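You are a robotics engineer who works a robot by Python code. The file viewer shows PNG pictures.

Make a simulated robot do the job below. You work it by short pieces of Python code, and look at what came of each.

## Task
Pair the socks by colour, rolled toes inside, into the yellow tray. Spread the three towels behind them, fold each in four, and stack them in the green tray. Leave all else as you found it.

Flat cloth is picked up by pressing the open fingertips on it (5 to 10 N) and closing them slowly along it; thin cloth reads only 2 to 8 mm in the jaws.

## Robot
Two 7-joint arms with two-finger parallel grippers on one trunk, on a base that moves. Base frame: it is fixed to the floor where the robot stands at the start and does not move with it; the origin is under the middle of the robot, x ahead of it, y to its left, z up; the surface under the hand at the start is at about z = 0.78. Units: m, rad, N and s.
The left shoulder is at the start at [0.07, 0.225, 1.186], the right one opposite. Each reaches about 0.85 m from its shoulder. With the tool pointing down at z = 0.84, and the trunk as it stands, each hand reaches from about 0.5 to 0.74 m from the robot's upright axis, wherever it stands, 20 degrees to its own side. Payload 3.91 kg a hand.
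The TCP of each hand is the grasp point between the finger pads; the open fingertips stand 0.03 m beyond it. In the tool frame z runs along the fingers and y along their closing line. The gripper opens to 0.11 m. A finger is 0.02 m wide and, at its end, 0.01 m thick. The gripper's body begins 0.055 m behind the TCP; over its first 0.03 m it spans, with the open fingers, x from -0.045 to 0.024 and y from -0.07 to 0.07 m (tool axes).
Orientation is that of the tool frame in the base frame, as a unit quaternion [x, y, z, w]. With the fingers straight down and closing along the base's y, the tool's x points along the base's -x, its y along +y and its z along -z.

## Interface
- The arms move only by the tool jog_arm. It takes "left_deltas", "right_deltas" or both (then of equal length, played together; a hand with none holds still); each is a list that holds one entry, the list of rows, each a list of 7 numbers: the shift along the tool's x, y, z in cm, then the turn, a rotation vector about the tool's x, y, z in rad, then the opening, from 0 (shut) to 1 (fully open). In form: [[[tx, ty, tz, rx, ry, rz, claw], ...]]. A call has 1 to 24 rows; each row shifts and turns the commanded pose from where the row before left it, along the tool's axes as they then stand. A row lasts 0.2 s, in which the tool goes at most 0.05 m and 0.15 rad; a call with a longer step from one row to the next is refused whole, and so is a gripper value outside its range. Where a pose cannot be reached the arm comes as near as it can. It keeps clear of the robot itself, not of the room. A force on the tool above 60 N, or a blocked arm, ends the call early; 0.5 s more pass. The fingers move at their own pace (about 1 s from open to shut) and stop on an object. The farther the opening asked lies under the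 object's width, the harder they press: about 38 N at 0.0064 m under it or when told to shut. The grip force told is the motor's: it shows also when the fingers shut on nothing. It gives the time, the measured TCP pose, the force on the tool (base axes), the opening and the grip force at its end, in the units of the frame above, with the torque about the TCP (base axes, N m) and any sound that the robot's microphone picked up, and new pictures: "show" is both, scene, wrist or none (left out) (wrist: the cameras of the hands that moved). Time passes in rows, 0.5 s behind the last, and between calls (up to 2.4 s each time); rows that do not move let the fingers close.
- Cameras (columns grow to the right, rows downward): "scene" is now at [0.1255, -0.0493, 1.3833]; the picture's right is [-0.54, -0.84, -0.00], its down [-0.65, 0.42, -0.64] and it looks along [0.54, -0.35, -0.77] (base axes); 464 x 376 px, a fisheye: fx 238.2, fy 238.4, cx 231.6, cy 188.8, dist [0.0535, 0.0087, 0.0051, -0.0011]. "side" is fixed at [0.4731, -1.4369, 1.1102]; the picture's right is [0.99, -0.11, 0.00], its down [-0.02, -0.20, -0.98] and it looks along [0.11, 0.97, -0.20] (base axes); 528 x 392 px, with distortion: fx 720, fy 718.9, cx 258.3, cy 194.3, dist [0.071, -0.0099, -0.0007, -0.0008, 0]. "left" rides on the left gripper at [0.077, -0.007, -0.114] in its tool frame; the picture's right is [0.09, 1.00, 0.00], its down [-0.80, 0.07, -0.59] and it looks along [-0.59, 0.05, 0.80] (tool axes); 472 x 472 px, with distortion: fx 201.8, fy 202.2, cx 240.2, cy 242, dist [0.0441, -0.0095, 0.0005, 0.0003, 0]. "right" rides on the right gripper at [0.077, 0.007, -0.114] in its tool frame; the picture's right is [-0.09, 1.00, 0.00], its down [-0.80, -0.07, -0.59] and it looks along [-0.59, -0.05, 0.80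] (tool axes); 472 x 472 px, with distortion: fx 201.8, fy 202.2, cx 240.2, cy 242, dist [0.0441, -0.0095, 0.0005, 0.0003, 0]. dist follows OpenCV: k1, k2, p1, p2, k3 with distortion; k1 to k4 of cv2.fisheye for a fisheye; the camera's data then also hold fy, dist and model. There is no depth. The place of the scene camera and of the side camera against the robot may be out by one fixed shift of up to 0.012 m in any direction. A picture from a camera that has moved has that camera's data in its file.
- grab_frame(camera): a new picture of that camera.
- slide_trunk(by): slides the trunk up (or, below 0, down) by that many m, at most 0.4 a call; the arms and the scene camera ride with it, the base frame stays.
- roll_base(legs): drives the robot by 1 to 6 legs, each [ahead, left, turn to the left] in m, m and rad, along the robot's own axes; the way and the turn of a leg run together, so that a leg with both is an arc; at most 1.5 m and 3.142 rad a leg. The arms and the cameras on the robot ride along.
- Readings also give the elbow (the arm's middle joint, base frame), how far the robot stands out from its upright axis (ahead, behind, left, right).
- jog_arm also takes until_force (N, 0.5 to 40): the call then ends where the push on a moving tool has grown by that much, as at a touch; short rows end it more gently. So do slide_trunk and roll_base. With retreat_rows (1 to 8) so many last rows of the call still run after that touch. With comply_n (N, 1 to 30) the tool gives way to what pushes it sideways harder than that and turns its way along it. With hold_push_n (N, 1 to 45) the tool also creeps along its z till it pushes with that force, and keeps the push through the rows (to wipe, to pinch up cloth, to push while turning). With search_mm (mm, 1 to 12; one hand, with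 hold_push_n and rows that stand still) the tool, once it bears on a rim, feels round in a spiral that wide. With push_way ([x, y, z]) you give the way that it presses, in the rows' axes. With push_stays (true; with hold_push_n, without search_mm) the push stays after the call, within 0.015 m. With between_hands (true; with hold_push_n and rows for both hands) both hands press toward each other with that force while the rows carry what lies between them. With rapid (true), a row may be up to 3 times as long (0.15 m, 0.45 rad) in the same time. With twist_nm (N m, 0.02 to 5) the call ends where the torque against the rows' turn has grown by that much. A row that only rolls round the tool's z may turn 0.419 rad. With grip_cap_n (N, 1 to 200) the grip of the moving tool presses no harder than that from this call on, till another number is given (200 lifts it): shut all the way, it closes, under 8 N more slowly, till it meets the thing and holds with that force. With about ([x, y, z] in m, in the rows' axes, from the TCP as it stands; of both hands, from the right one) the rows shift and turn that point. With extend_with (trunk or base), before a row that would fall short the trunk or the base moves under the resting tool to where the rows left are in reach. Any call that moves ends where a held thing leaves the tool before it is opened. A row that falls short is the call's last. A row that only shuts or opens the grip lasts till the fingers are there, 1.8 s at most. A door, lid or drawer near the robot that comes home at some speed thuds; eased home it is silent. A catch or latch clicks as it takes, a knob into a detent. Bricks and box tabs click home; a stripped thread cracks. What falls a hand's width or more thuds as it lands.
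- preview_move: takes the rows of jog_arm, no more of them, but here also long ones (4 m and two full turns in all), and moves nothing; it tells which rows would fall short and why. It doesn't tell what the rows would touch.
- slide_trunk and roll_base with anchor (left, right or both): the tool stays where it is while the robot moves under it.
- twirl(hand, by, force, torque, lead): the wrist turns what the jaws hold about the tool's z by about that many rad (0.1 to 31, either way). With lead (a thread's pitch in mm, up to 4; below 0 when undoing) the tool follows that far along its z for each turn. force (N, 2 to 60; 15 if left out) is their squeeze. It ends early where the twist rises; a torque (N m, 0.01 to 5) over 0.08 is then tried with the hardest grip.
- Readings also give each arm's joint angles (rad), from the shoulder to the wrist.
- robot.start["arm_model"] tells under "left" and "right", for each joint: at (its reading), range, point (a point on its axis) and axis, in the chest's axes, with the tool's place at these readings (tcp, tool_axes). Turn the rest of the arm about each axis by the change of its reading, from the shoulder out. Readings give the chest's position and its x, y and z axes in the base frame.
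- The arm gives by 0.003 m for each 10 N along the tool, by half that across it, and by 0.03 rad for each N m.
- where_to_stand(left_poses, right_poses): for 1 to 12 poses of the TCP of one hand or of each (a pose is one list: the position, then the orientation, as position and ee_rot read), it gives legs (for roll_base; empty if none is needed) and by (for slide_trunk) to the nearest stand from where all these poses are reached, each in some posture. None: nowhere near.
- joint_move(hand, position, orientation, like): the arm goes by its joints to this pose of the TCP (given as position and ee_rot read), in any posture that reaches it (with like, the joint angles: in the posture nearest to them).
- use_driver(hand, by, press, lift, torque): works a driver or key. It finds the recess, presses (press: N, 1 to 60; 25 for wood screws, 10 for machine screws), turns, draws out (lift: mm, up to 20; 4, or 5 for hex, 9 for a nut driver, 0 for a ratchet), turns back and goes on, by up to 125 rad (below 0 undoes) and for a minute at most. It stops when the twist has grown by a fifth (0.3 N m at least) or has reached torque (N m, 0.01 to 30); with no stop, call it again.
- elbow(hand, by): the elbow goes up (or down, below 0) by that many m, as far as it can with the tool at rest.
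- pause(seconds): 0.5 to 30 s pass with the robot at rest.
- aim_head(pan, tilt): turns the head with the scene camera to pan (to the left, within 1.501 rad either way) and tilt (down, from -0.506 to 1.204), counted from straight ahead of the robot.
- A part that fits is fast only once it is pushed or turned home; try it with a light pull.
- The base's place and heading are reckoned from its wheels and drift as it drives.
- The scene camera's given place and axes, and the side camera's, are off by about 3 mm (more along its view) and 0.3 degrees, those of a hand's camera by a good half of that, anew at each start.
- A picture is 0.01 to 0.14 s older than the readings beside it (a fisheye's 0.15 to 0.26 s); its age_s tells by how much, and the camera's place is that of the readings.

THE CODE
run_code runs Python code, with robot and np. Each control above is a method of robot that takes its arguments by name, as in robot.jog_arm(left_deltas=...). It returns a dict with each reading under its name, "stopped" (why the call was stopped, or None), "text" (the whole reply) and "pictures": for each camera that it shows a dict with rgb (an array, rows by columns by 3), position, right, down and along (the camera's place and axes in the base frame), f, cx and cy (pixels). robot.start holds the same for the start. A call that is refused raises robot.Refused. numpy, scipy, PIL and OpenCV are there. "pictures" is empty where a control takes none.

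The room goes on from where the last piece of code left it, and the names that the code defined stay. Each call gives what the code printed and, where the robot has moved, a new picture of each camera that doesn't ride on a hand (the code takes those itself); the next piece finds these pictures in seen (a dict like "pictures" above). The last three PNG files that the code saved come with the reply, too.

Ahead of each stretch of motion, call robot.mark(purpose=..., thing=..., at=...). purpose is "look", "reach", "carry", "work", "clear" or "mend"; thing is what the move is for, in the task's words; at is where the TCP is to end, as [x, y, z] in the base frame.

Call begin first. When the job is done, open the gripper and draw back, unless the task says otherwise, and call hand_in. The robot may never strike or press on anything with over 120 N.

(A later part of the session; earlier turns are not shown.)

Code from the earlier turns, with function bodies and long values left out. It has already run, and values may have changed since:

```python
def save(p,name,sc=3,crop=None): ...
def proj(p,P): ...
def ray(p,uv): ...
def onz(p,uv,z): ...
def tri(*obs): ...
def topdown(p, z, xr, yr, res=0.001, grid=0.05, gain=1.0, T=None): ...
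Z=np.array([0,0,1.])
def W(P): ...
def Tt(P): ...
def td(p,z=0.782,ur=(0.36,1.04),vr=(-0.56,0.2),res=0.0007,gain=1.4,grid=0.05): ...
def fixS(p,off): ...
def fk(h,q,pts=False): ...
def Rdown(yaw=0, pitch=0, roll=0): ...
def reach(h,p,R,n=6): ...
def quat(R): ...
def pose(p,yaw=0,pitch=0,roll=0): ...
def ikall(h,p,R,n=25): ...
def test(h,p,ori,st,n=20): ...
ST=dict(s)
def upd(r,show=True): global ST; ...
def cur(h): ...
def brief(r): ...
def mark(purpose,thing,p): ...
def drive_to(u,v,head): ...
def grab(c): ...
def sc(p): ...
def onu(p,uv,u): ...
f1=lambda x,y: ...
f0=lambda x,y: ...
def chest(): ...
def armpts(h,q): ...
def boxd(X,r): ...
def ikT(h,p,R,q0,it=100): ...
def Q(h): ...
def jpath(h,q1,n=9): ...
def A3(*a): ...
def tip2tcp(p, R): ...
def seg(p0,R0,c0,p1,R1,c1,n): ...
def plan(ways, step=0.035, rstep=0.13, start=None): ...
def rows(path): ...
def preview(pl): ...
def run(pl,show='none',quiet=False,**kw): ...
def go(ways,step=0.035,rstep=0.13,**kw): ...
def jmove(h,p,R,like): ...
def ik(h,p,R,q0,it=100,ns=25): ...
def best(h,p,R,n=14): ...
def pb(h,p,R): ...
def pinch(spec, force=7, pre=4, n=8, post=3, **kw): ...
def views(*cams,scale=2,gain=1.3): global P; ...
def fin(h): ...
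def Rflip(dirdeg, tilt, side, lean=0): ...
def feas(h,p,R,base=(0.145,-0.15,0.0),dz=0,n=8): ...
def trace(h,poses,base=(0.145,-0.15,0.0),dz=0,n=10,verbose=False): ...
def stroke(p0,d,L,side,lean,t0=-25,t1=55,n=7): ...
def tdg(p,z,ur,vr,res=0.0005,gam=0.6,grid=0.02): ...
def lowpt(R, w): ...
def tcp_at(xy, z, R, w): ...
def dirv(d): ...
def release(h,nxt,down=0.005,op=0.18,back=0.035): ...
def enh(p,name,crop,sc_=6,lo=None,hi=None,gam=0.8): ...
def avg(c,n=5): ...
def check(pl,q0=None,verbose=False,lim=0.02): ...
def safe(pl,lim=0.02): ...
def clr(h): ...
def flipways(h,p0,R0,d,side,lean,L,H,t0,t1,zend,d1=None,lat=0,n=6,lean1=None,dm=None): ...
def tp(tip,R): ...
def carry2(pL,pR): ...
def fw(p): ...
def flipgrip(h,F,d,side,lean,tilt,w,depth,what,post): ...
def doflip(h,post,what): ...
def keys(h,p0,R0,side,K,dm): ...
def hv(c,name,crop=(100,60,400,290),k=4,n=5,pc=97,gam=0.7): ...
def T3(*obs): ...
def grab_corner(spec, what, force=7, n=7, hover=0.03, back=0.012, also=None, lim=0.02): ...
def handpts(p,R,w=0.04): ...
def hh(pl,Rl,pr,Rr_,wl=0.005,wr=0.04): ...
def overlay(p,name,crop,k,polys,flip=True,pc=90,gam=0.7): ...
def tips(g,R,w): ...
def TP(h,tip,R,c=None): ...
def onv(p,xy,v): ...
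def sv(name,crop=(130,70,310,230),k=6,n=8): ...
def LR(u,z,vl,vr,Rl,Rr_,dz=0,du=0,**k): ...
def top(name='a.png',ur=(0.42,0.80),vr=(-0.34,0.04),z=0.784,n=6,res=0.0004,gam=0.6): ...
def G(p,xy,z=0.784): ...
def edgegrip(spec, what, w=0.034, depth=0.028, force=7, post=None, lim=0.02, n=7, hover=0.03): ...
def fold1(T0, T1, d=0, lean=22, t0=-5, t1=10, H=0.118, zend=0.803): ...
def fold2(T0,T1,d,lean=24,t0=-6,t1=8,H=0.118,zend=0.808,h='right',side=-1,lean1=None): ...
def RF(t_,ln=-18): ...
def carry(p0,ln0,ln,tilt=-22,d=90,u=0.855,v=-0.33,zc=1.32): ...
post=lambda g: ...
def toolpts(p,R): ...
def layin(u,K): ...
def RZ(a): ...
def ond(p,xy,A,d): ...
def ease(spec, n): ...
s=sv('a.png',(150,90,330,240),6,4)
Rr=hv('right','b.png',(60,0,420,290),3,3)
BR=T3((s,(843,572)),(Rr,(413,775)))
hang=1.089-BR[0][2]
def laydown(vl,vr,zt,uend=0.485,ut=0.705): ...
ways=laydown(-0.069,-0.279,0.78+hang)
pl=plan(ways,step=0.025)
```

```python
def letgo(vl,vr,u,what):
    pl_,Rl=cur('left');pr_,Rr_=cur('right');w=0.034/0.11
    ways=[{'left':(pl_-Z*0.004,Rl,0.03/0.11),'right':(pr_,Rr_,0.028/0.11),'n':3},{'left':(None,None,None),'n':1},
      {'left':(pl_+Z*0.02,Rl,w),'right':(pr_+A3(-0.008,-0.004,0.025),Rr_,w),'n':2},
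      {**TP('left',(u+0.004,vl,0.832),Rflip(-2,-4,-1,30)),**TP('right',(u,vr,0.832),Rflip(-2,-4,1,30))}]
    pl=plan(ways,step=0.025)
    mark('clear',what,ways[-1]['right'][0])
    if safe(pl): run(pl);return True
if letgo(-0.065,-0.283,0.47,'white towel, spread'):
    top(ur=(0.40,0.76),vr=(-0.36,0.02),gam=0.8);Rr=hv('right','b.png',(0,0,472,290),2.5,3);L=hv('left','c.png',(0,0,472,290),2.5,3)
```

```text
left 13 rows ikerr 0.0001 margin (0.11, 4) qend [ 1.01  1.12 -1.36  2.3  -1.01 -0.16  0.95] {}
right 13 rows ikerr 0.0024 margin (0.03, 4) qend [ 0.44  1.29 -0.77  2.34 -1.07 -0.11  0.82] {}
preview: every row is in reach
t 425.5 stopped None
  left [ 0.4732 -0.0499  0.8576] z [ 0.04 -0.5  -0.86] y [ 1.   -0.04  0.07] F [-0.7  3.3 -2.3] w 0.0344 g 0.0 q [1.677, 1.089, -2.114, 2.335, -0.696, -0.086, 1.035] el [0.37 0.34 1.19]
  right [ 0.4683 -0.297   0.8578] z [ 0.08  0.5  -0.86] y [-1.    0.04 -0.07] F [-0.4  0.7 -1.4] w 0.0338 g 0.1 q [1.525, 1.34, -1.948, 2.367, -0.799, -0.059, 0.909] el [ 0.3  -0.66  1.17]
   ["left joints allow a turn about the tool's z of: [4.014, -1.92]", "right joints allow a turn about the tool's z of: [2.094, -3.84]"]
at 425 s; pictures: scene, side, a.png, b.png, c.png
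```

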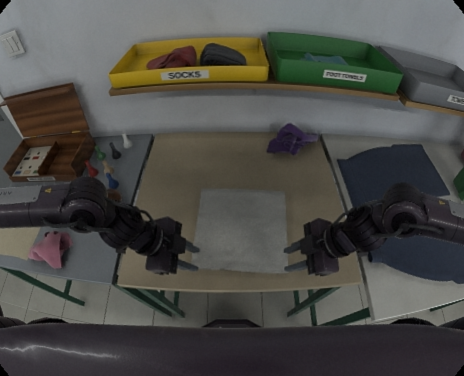

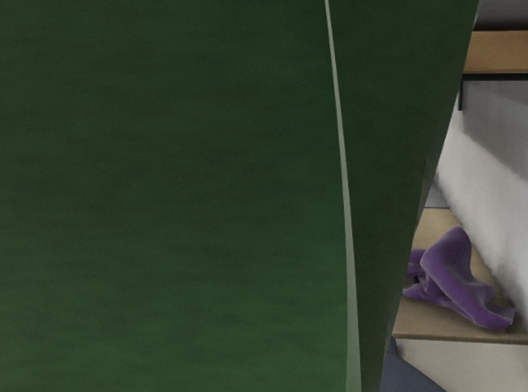

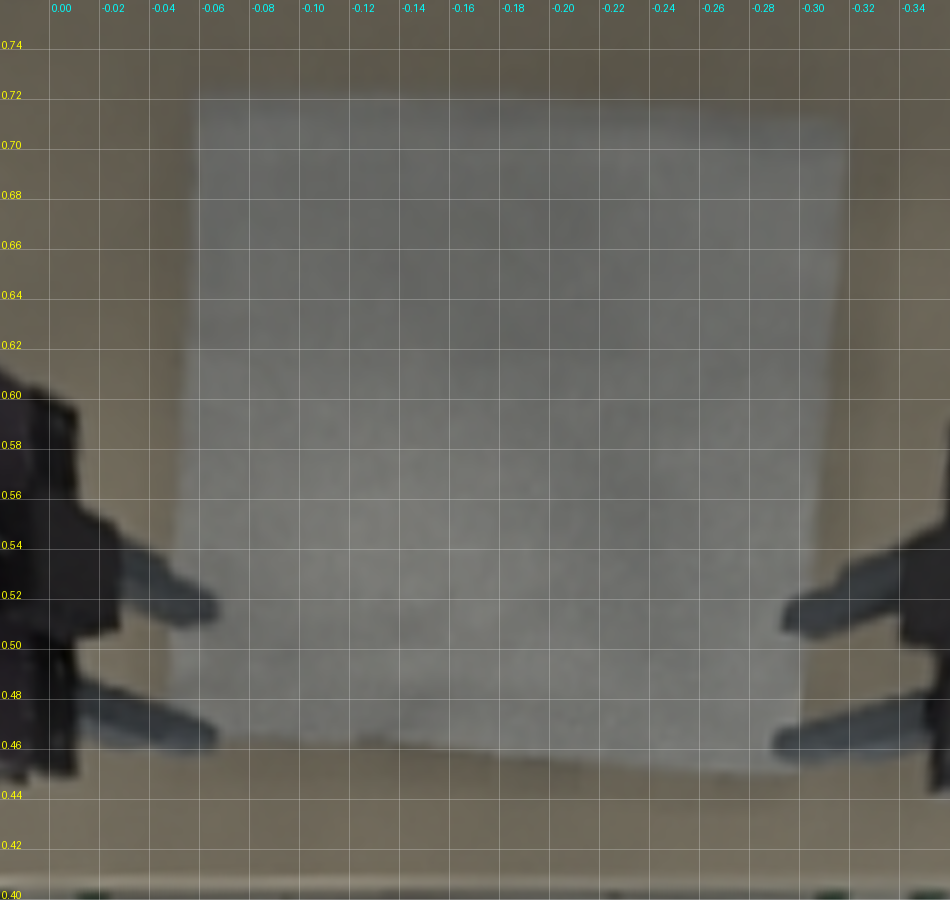

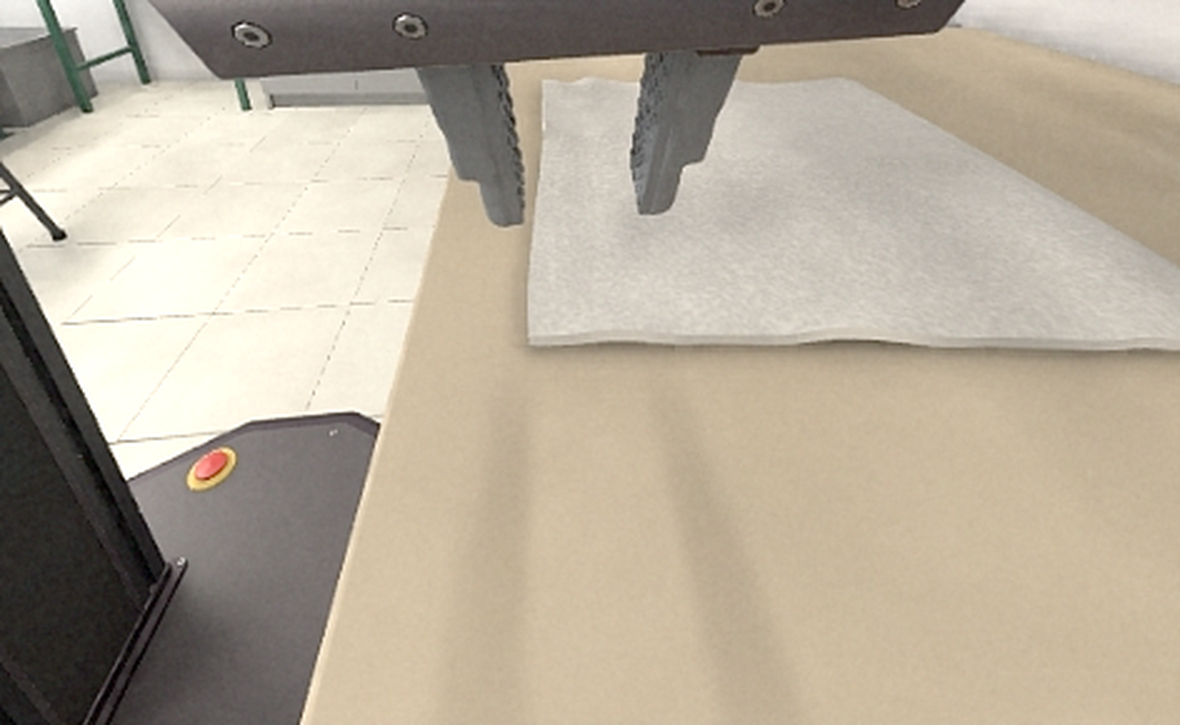

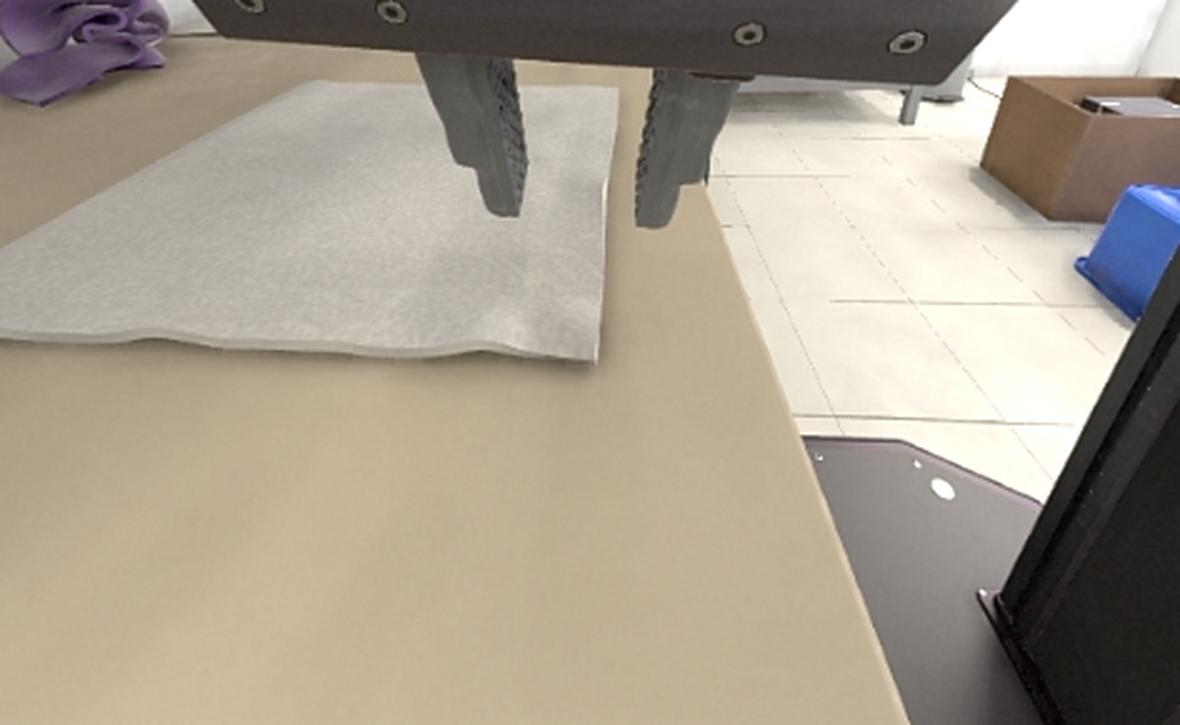

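```python
NL=G(L,(598,359));NR=G(Rr,(530,341));print(NL,NR)
post=lambda g: fold1({'left':A3(0.49,-0.07,0),'right':A3(0.475,-0.275,0)},{'left':A3(0.69,-0.08,0),'right':A3(0.688,-0.29,0)},d=-3,lean=30,t1=0)
if edgegrip({'left':((NL[0]-0.001,NL[1]-0.016),-3,-1,30,-4),'right':((NR[0]+0.001,NR[1]+0.016),-3,1,30,-4)},'white towel, first fold',post=post,hover=0.022):
    T0={h:fin(h) for h in('left','right')};print(T0)
    T1={'left':A3(0.68,T0['left'][1]-0.011,0),'right':A3(0.67,T0['right'][1]-0.014,0)}
    FW=fold1(T0,T1,d=-3,lean=30,t1=0)
    go(FW[:2],step=0.025)
    Rr=hv('right','b.png',(0,40,420,290),3,3);L=hv('left','c.png',(60,40,472,290),3,3);top(ur=(0.40,0.76),vr=(-0.36,0.02),gam=0.8)
```

```text
[ 0.4684 -0.0441  0.784 ] [ 0.4541 -0.2954  0.784 ]
left 23 rows ikerr 0.0001 margin (0.23, 4) qend [ 1.46  0.58 -1.81  1.37 -0.9   0.35  0.8 ] {'shelf': 0.026, 'yfront': 0.041, 'yfloor': 0.041}
right 23 rows ikerr 0.0 margin (0.17, 4) qend [ 1.44  0.79 -1.78  1.44 -0.91  0.35  0.75] {'shelf': 0.04}
preview: every row is in reach
t 429.8 stopped None
  left [ 0.487  -0.0544  0.8131] z [ 0.03 -0.51 -0.86] y [ 1.   -0.05  0.07] F [-3.1  1.2  5.1] w 0.0037 g 38.2 q [1.553, 1.002, -2.128, 2.192, -0.6, -0.098, 0.935] el [0.39 0.32 1.17]
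  right [ 0.4749 -0.2869  0.8129] z [ 0.09  0.49 -0.87] y [-1.    0.05 -0.08] F [-3.3  0.7  6.7] w 0.0047 g 12.0 q [1.401, 1.236, -1.983, 2.258, -0.668, -0.134, 0.843] el [ 0.33 -0.65  1.16]
   ["left joints allow a turn about the tool's z of: [4.014, -2.094]", "right joints allow a turn about the tool's z of: [2.094, -3.84]"]
{'left': array([ 0.48804369, -0.06962285,  0.78725153]), 'right': array([ 0.47751448, -0.27214028,  0.78694135])}
t 431.7 stopped None
  left [ 0.5219 -0.0565  0.8782] z [ 0.04 -0.49 -0.87] y [ 1.   -0.05  0.07] F [-1.7  2.3 -1.4] w 0.0037 g 38.3 q [1.695, 1.004, -2.002, 2.208, -0.777, 0.035, 1.077] el [0.39 0.32 1.2 ]
  right [ 0.5084 -0.2904  0.8784] z [ 0.09  0.5  -0.86] y [-1.    0.06 -0.07] F [-1.1  0.9 -0.9] w 0.0047 g 11.2 q [1.543, 1.253, -1.843, 2.281, -0.864, 0.014, 0.997] el [ 0.33 -0.65  1.18]
   ["left joints allow a turn about the tool's z of: [4.189, -1.92]", "right joints allow a turn about the tool's z of: [1.92, -4.014]"]
at 432 s; pictures: scene, side, b.png, c.png, a.png
```

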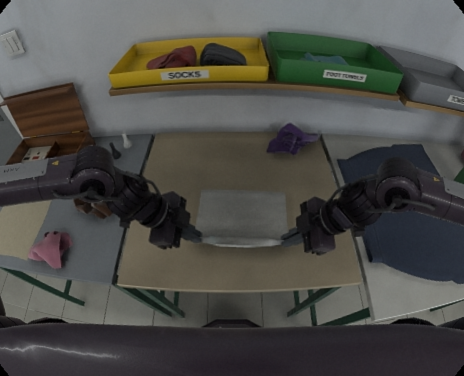

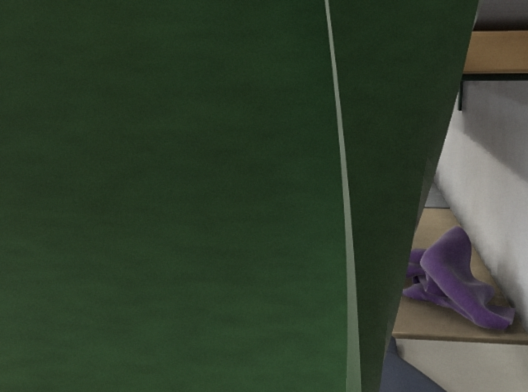

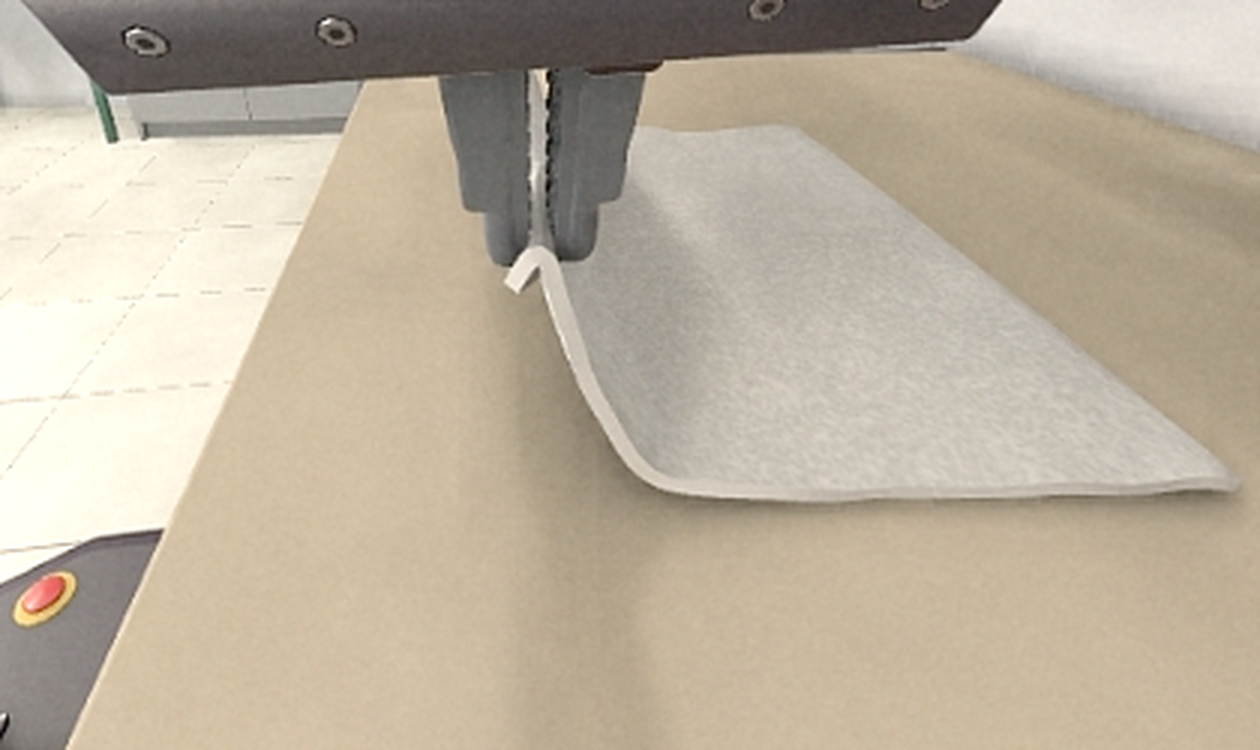

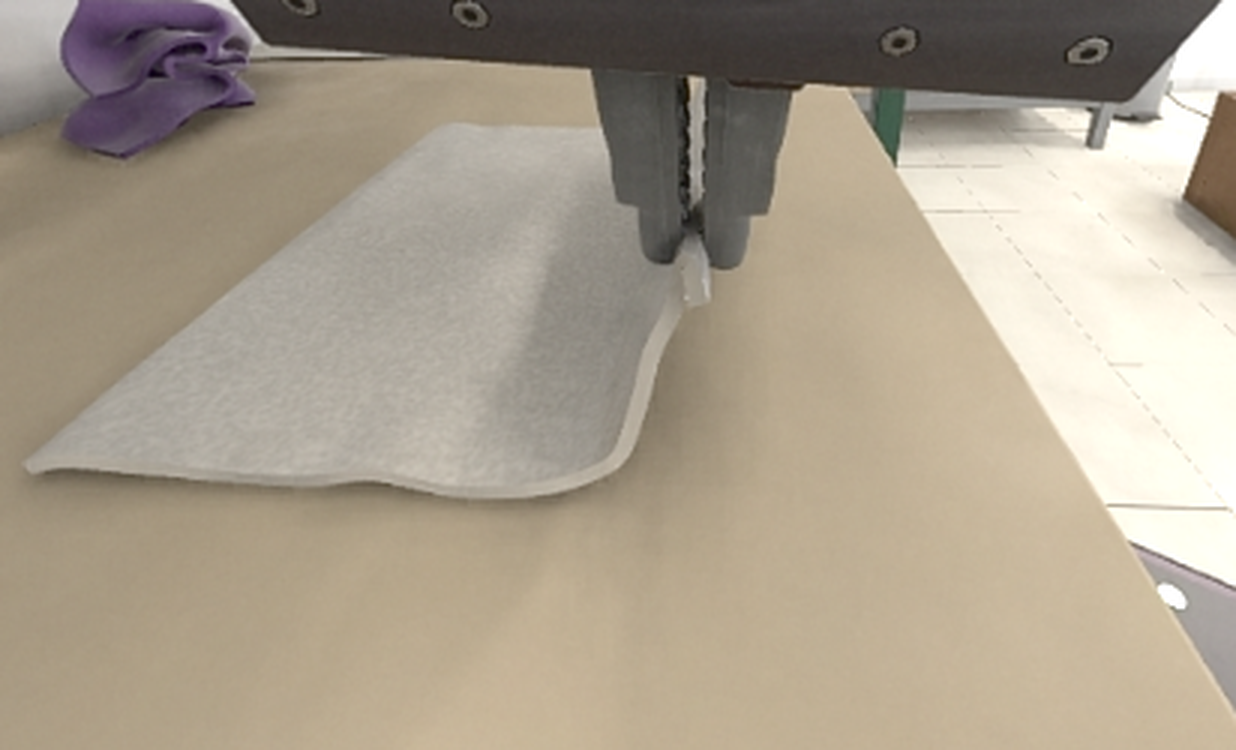

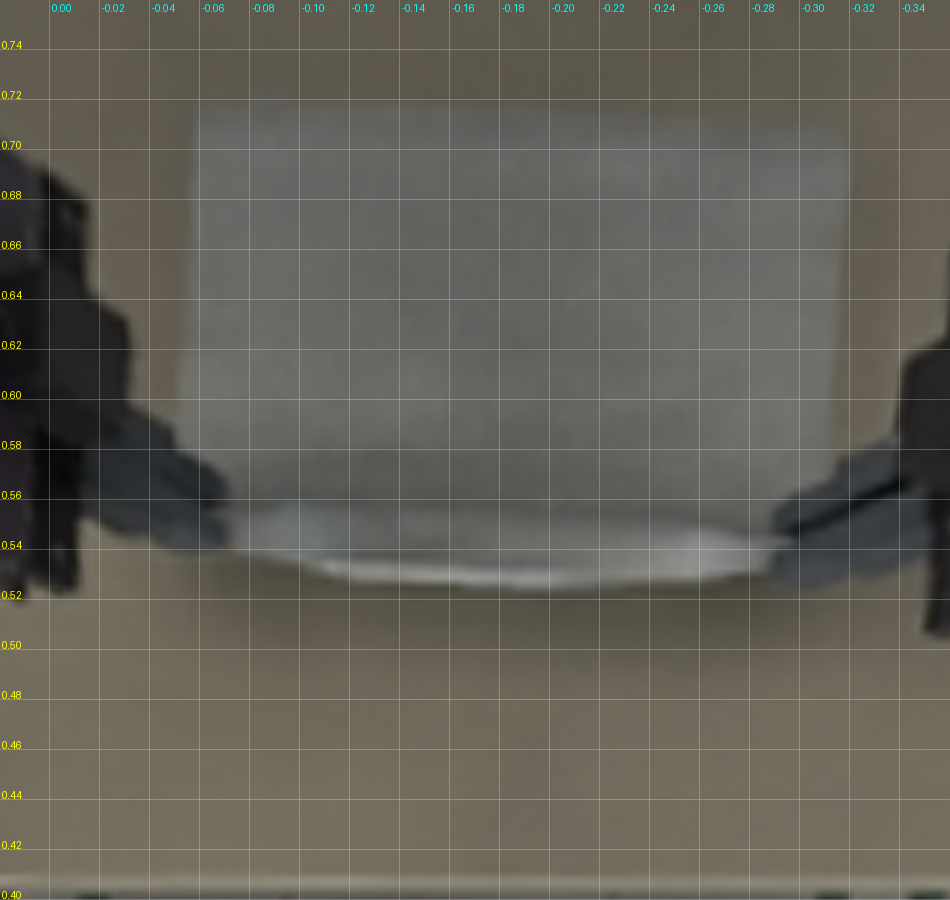

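```python
T1={'left':A3(0.679,T0['left'][1]-0.006,0),'right':A3(0.667,T0['right'][1]-0.011,0)}
FW=fold1(T0,T1,d=-3,lean=30,t1=0)[2:]
pl=plan(FW,step=0.025)
if safe(pl): run(pl)
top(ur=(0.50,0.78),vr=(-0.36,0.02),gam=0.8);Rr=hv('right','b.png',(60,40,460,290),3,3);L=hv('left','c.png',(20,40,420,290),3,3)
```

```text
left 12 rows ikerr 0.0 margin (0.36, 4) qend [ 1.46  0.62 -1.8   1.42 -0.9   0.33  0.8 ] {'shelf': 0.035}
right 12 rows ikerr 0.0 margin (0.28, 4) qend [ 1.41  0.84 -1.75  1.54 -0.91  0.29  0.78] {}
preview: every row is in reach
t 435.1 stopped None
  left [ 0.6797 -0.0605  0.8288] z [-0.02 -0.5  -0.86] y [ 1.   -0.05  0.  ] F [0.6 1.7 0.2] w 0.0037 g 37.6 q [1.602, 0.623, -2.025, 1.491, -0.721, 0.398, 0.916] el [0.47 0.24 1.18]
  right [ 0.6663 -0.2984  0.8284] z [ 0.02  0.5  -0.87] y [-1.    0.05  0.  ] F [-0.3  2.3  1.7] w 0.0043 g 11.3 q [1.491, 0.84, -1.848, 1.573, -0.853, 0.311, 0.833] el [ 0.43 -0.58  1.16]
   ["left joints allow a turn about the tool's z of: [4.189, -2.443]", "right joints allow a turn about the tool's z of: [2.269, -4.189]"]
at 435 s; pictures: scene, side, a.png, b.png, c.png
```

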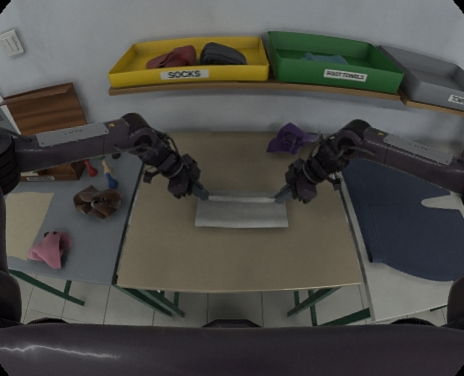

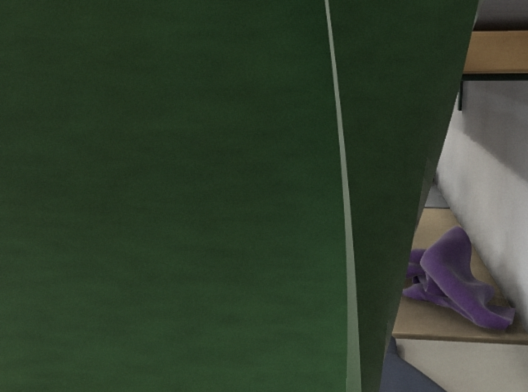

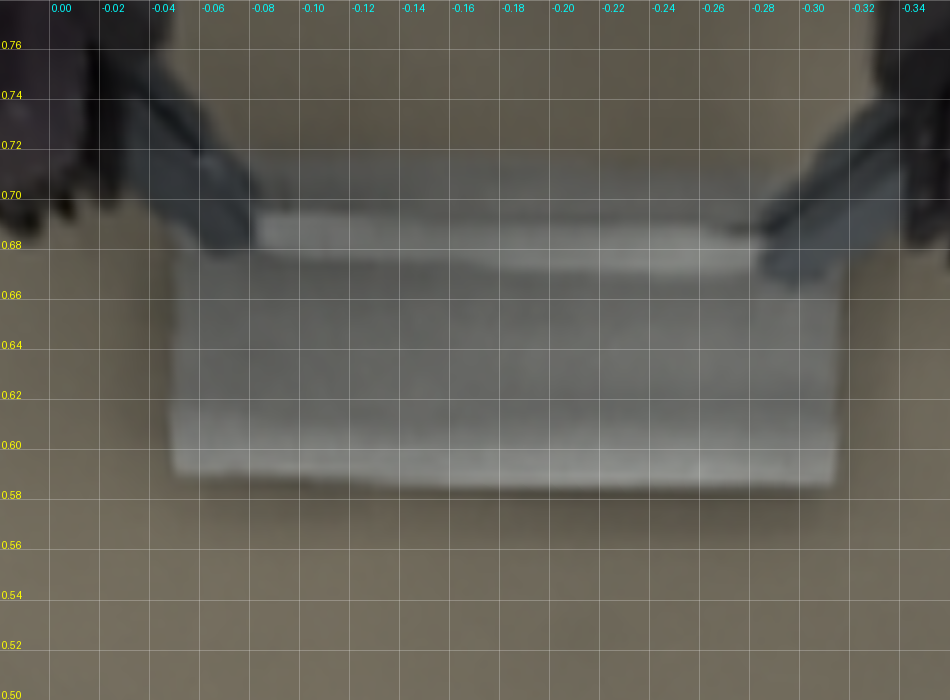

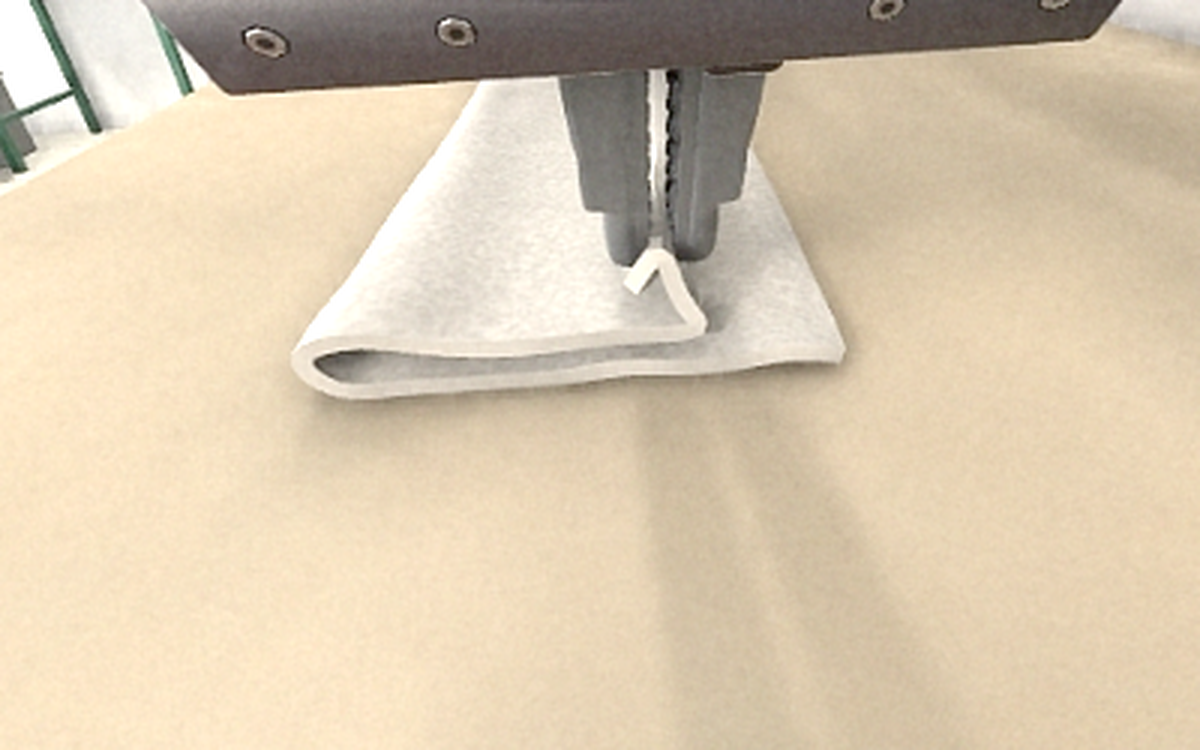

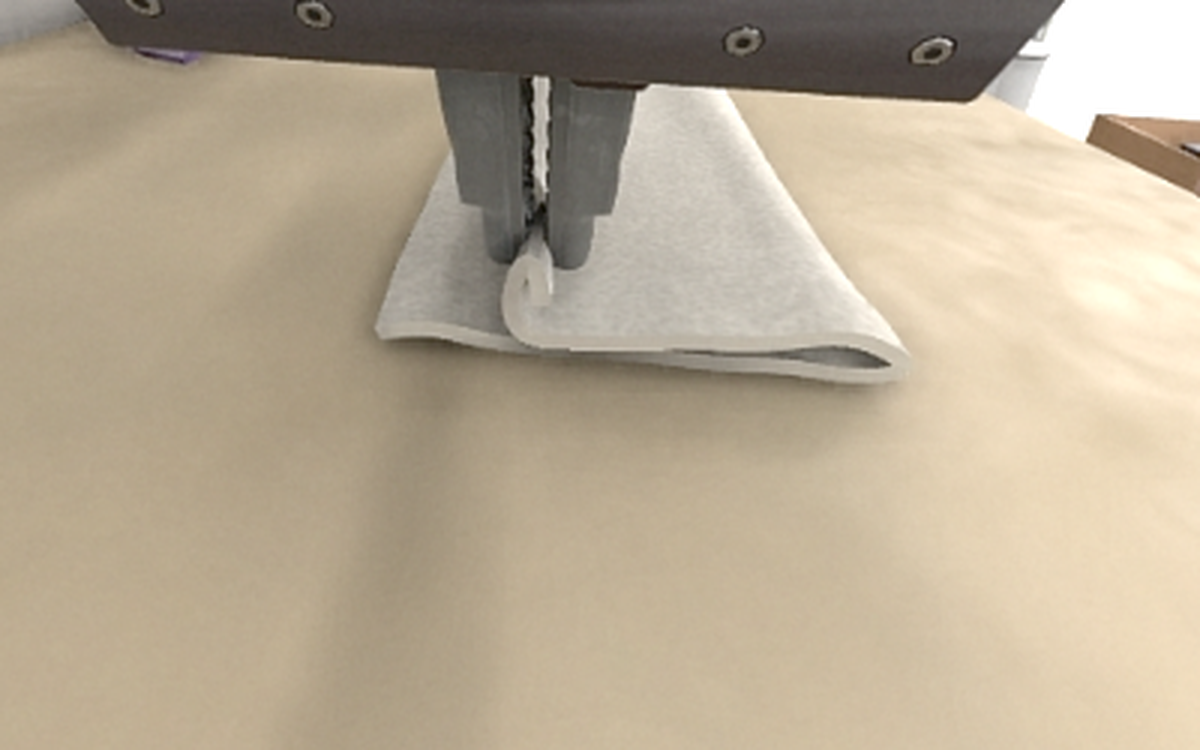

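```python
def endfold1(what,d,Fpre):
    tl=fin('left');tr=fin('right');w=0.035/0.11
    w2=[{**TP('left',tl+A3(0.014,0,0.001),Rflip(d,-6,-1,30),w),**TP('right',tr+A3(0.014,0,0.001),Rflip(d,-6,1,30),w),'n':3},
    {**TP('left',tl+A3(0.042,0.0,0.004),Rflip(d,-16,-1,30),w),**TP('right',tr+A3(0.042,0,0.004),Rflip(d,-16,1,30),w),'n':3},
    {**TP('left',tl+A3(0.04,0.025,0.04),Rflip(d+5,-20,-1,30),w),**TP('right',tr+A3(0.035,-0.015,0.04),Rflip(d+15,-18,1,22),w),'n':2},
    {**TP('left',(0.68,0.085,0.885),Rdown(-70,42)),**TP('right',(Fpre[0],Fpre[1],0.85),Rflip(90+d,-6,1,-18),0.04/0.11)}]
    pl=plan(w2,rstep=0.14)
    if safe(pl): mark('clear',what,w2[-1]['right'][0]);run(pl);return True
if endfold1('white towel, first fold',-3,(0.65,-0.305)):
    top(ur=(0.50,0.78),vr=(-0.36,0.02),gam=0.8);Rr=hv('right','b.png',(20,20,460,290),3,3);L=hv('left','c.png',(80,100,300,290),5,3)
```

```text
left 18 rows ikerr 0.0 margin (0.56, 5) qend [ 1.28  1.21 -1.44  1.68 -0.9   0.39  0.88] {'shelf': 0.041}
right 18 rows ikerr 0.0 margin (0.39, 5) qend [ 1.72  0.82 -1.94  1.95 -1.07 -0.25 -0.41] {}
preview: every row is in reach
t 439.9 stopped None
  left [0.6739 0.1043 0.9081] z [ 0.22 -0.62 -0.75] y [ 0.94  0.34 -0.  ] F [-1.4  1.7 -0.4] w 0.0347 g 0.1 q [1.721, 1.213, -1.986, 1.712, -0.705, 0.473, 0.988] el [0.34 0.35 1.19]
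  right [ 0.6411 -0.3062  0.8786] z [ 0.32  0.08 -0.95] y [-0.06 -0.99 -0.1 ] F [ 0.4  0.4 -0.4] w 0.0409 g 0.0 q [1.892, 0.747, -2.143, 1.976, -0.958, -0.188, -0.33] el [ 0.44 -0.56  1.25]
   ["left joints allow a turn about the tool's z of: [4.189, -2.094]", "right joints allow a turn about the tool's z of: [3.491, -2.793]"]
at 440 s; pictures: scene, side, a.png, b.png, c.png
```

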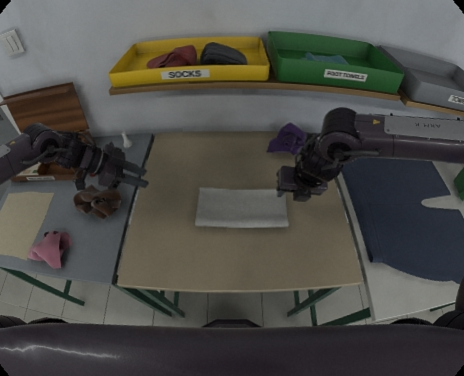

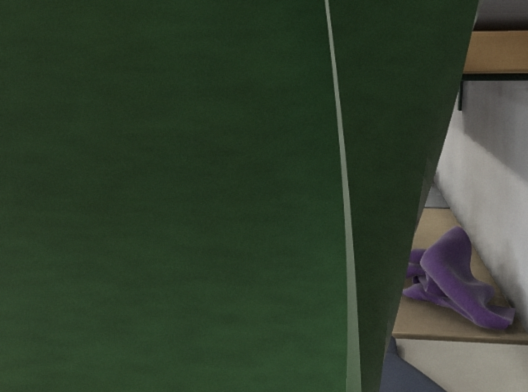

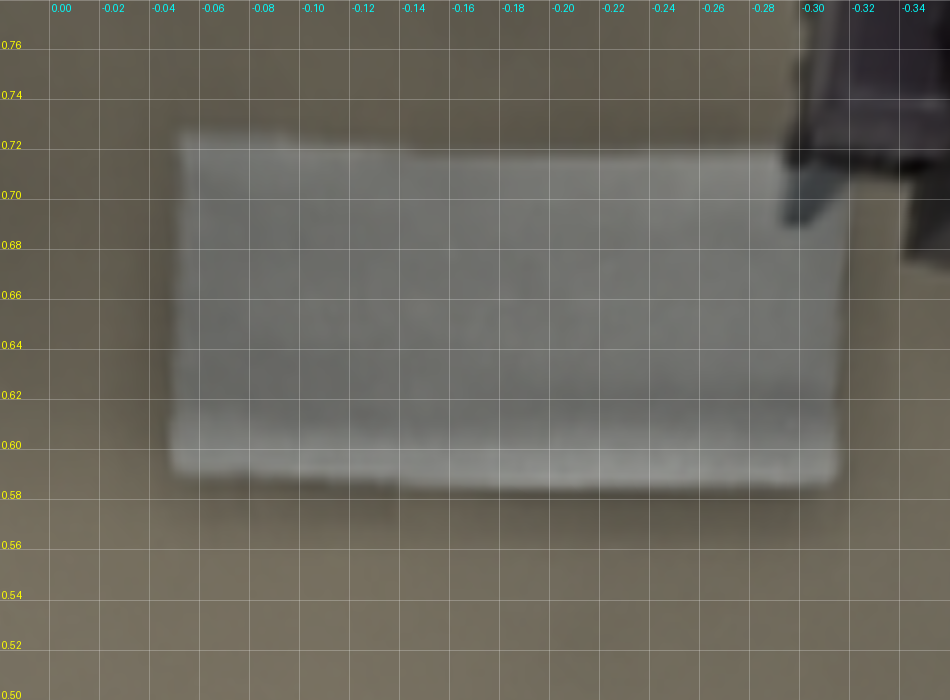

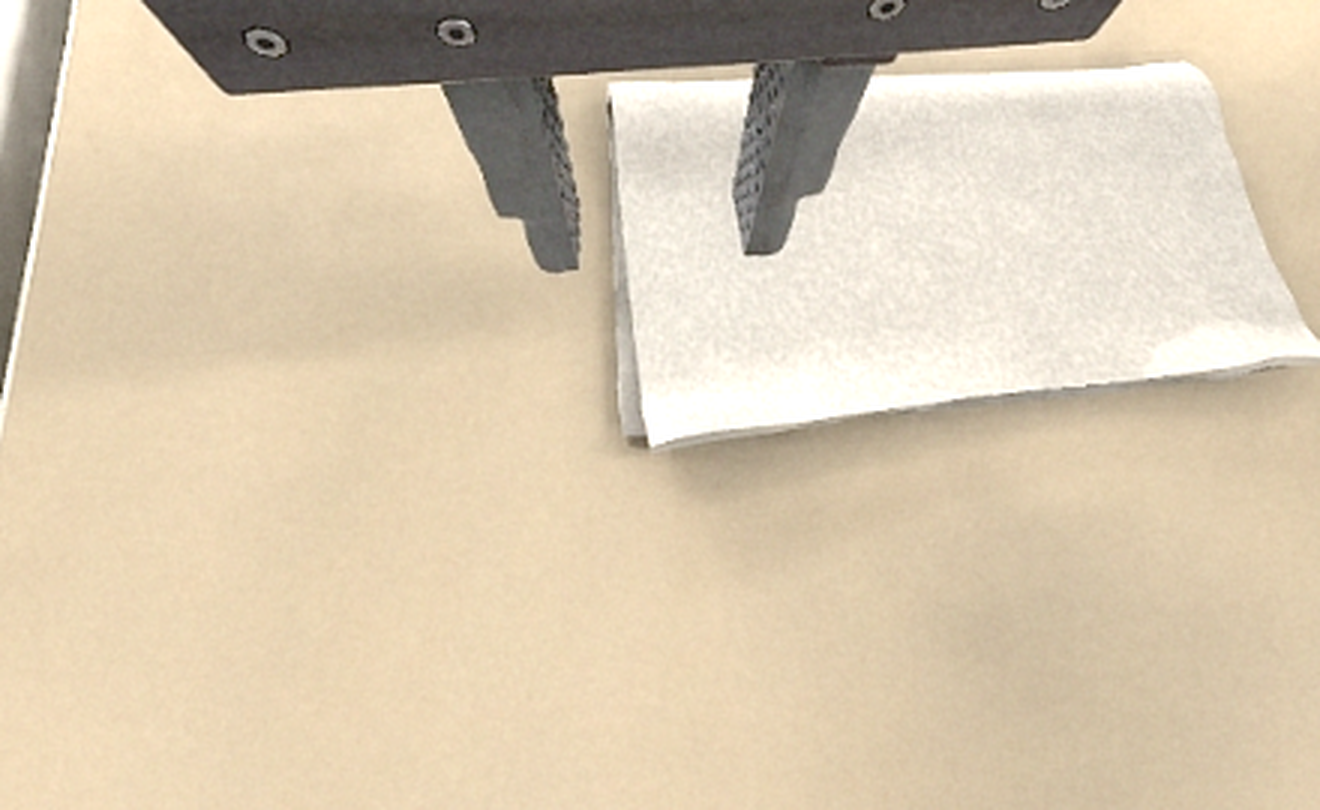

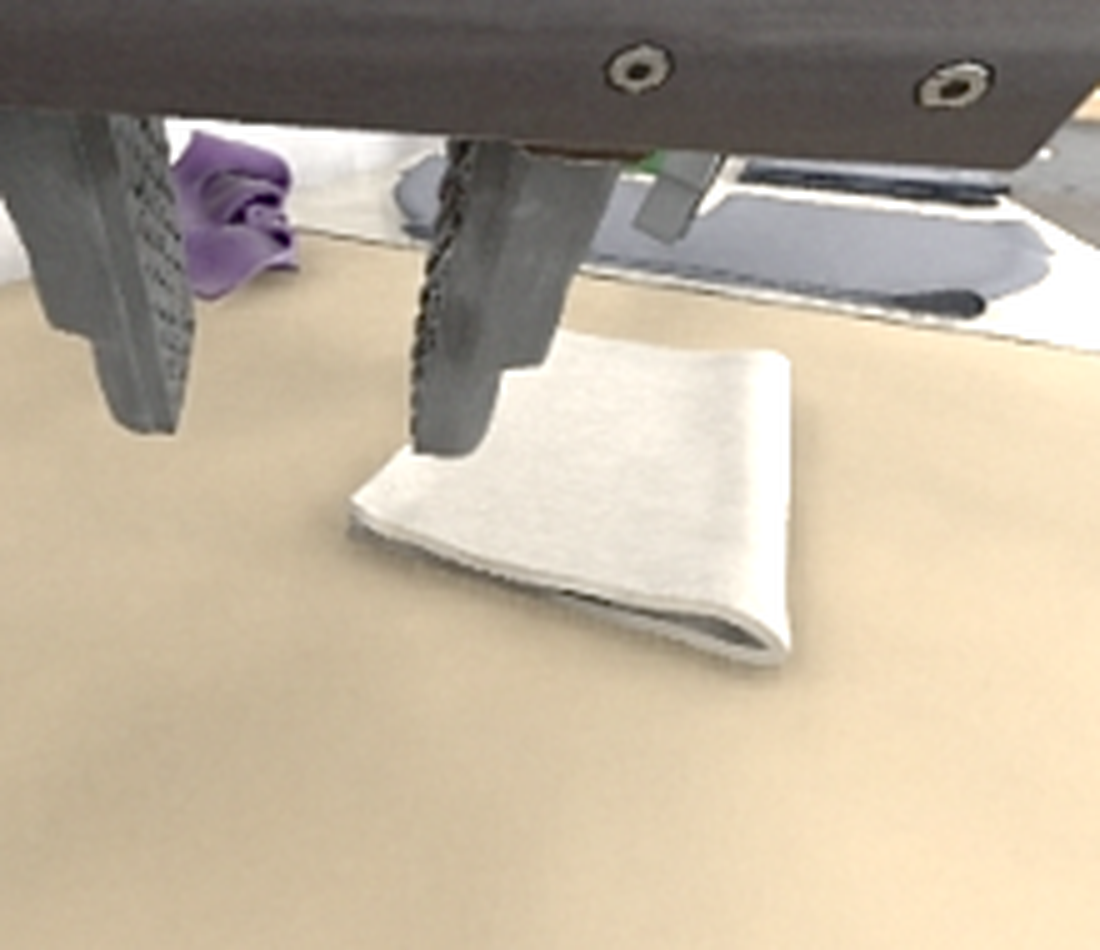

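```python
a=G(Rr,(610,95),0.787);b=G(Rr,(625,438),0.784);print(a,b,G(Rr,(650,447),0.792),G(L,(350,505),0.79),G(L,(770,662),0.782))
F=a+(b-a)*0.53;d2=88
post=lambda g: fold2(A3(0.66,-0.29,0),A3(0.667,-0.10,0),d2,lean=-18,side=1,t1=5)
if edgegrip({'right':(F,d2,1,-18,-6)},'white towel, second fold',w=0.04,depth=0.033,force=8,n=8,post=post):
    T0=fin('right');print(T0);T1=A3(T0[0]+0.007,-0.10,0)
    FW=fold2(T0,T1,d2,lean=-18,side=1,t1=5,H=0.12)
    if ST['right_gripper_width']>0.005:
        go(FW[:5],step=0.025)
    s=sv('a.png',(170,150,320,260),7,4);Rr=hv('right','b.png',(60,20,460,290),3,3);L=hv('left','c.png',(80,100,300,290),5,3)
```

```text
[ 0.5832 -0.3063  0.787 ] [ 0.7069 -0.3154  0.784 ] [ 0.7098 -0.3082  0.792 ] [ 0.7193 -0.0623  0.79  ] [ 0.5943 -0.0526  0.782 ]
right 23 rows ikerr 0.0001 margin (0.3, 5) qend [ 1.69 -0.1  -2.06  1.36 -1.17 -0.09 -0.07] {'shelf': 0.038}
preview: every row is in reach
t 444.4 stopped None
  left [0.6729 0.1035 0.9084] z [ 0.22 -0.63 -0.75] y [ 0.94  0.34 -0.  ] F [-0.8  2.6 -2.6] w 0.0347 g 0.1 q [1.719, 1.211, -1.984, 1.712, -0.703, 0.471, 0.99] el [0.34 0.35 1.19]
  right [ 0.6494 -0.2868  0.8151] z [ 0.32  0.09 -0.94] y [-0.03 -0.99 -0.11] F [-0.7 -2.6  8.1] w 0.0074 g 18.4 q [1.737, 0.642, -2.183, 1.847, -0.817, -0.264, -0.396] el [ 0.46 -0.54  1.21]
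   ["right joints allow a turn about the tool's z of: [3.665, -2.793]"]
[ 0.65898582 -0.28393546  0.78679988]
t 447.0 stopped None
  left [0.6731 0.1031 0.9086] z [ 0.22 -0.63 -0.75] y [ 0.94  0.34 -0.  ] F [-0.8  3.1 -2.1] w 0.0347 g 0.1 q [1.721, 1.213, -1.984, 1.719, -0.705, 0.468, 0.991] el [0.34 0.35 1.19]
  right [ 0.6552 -0.1523  0.9147] z [ 0.3  -0.08 -0.95] y [-0.04 -1.    0.08] F [ 0.4 -0.1 -1.1] w 0.0065 g 15.0 q [1.878, 0.126, -1.977, 1.627, -1.244, -0.028, -0.061] el [ 0.5  -0.39  1.27]
   ["right joints allow a turn about the tool's z of: [3.142, -3.316]"]
at 447 s; pictures: scene, side, a.png, b.png, c.png
```

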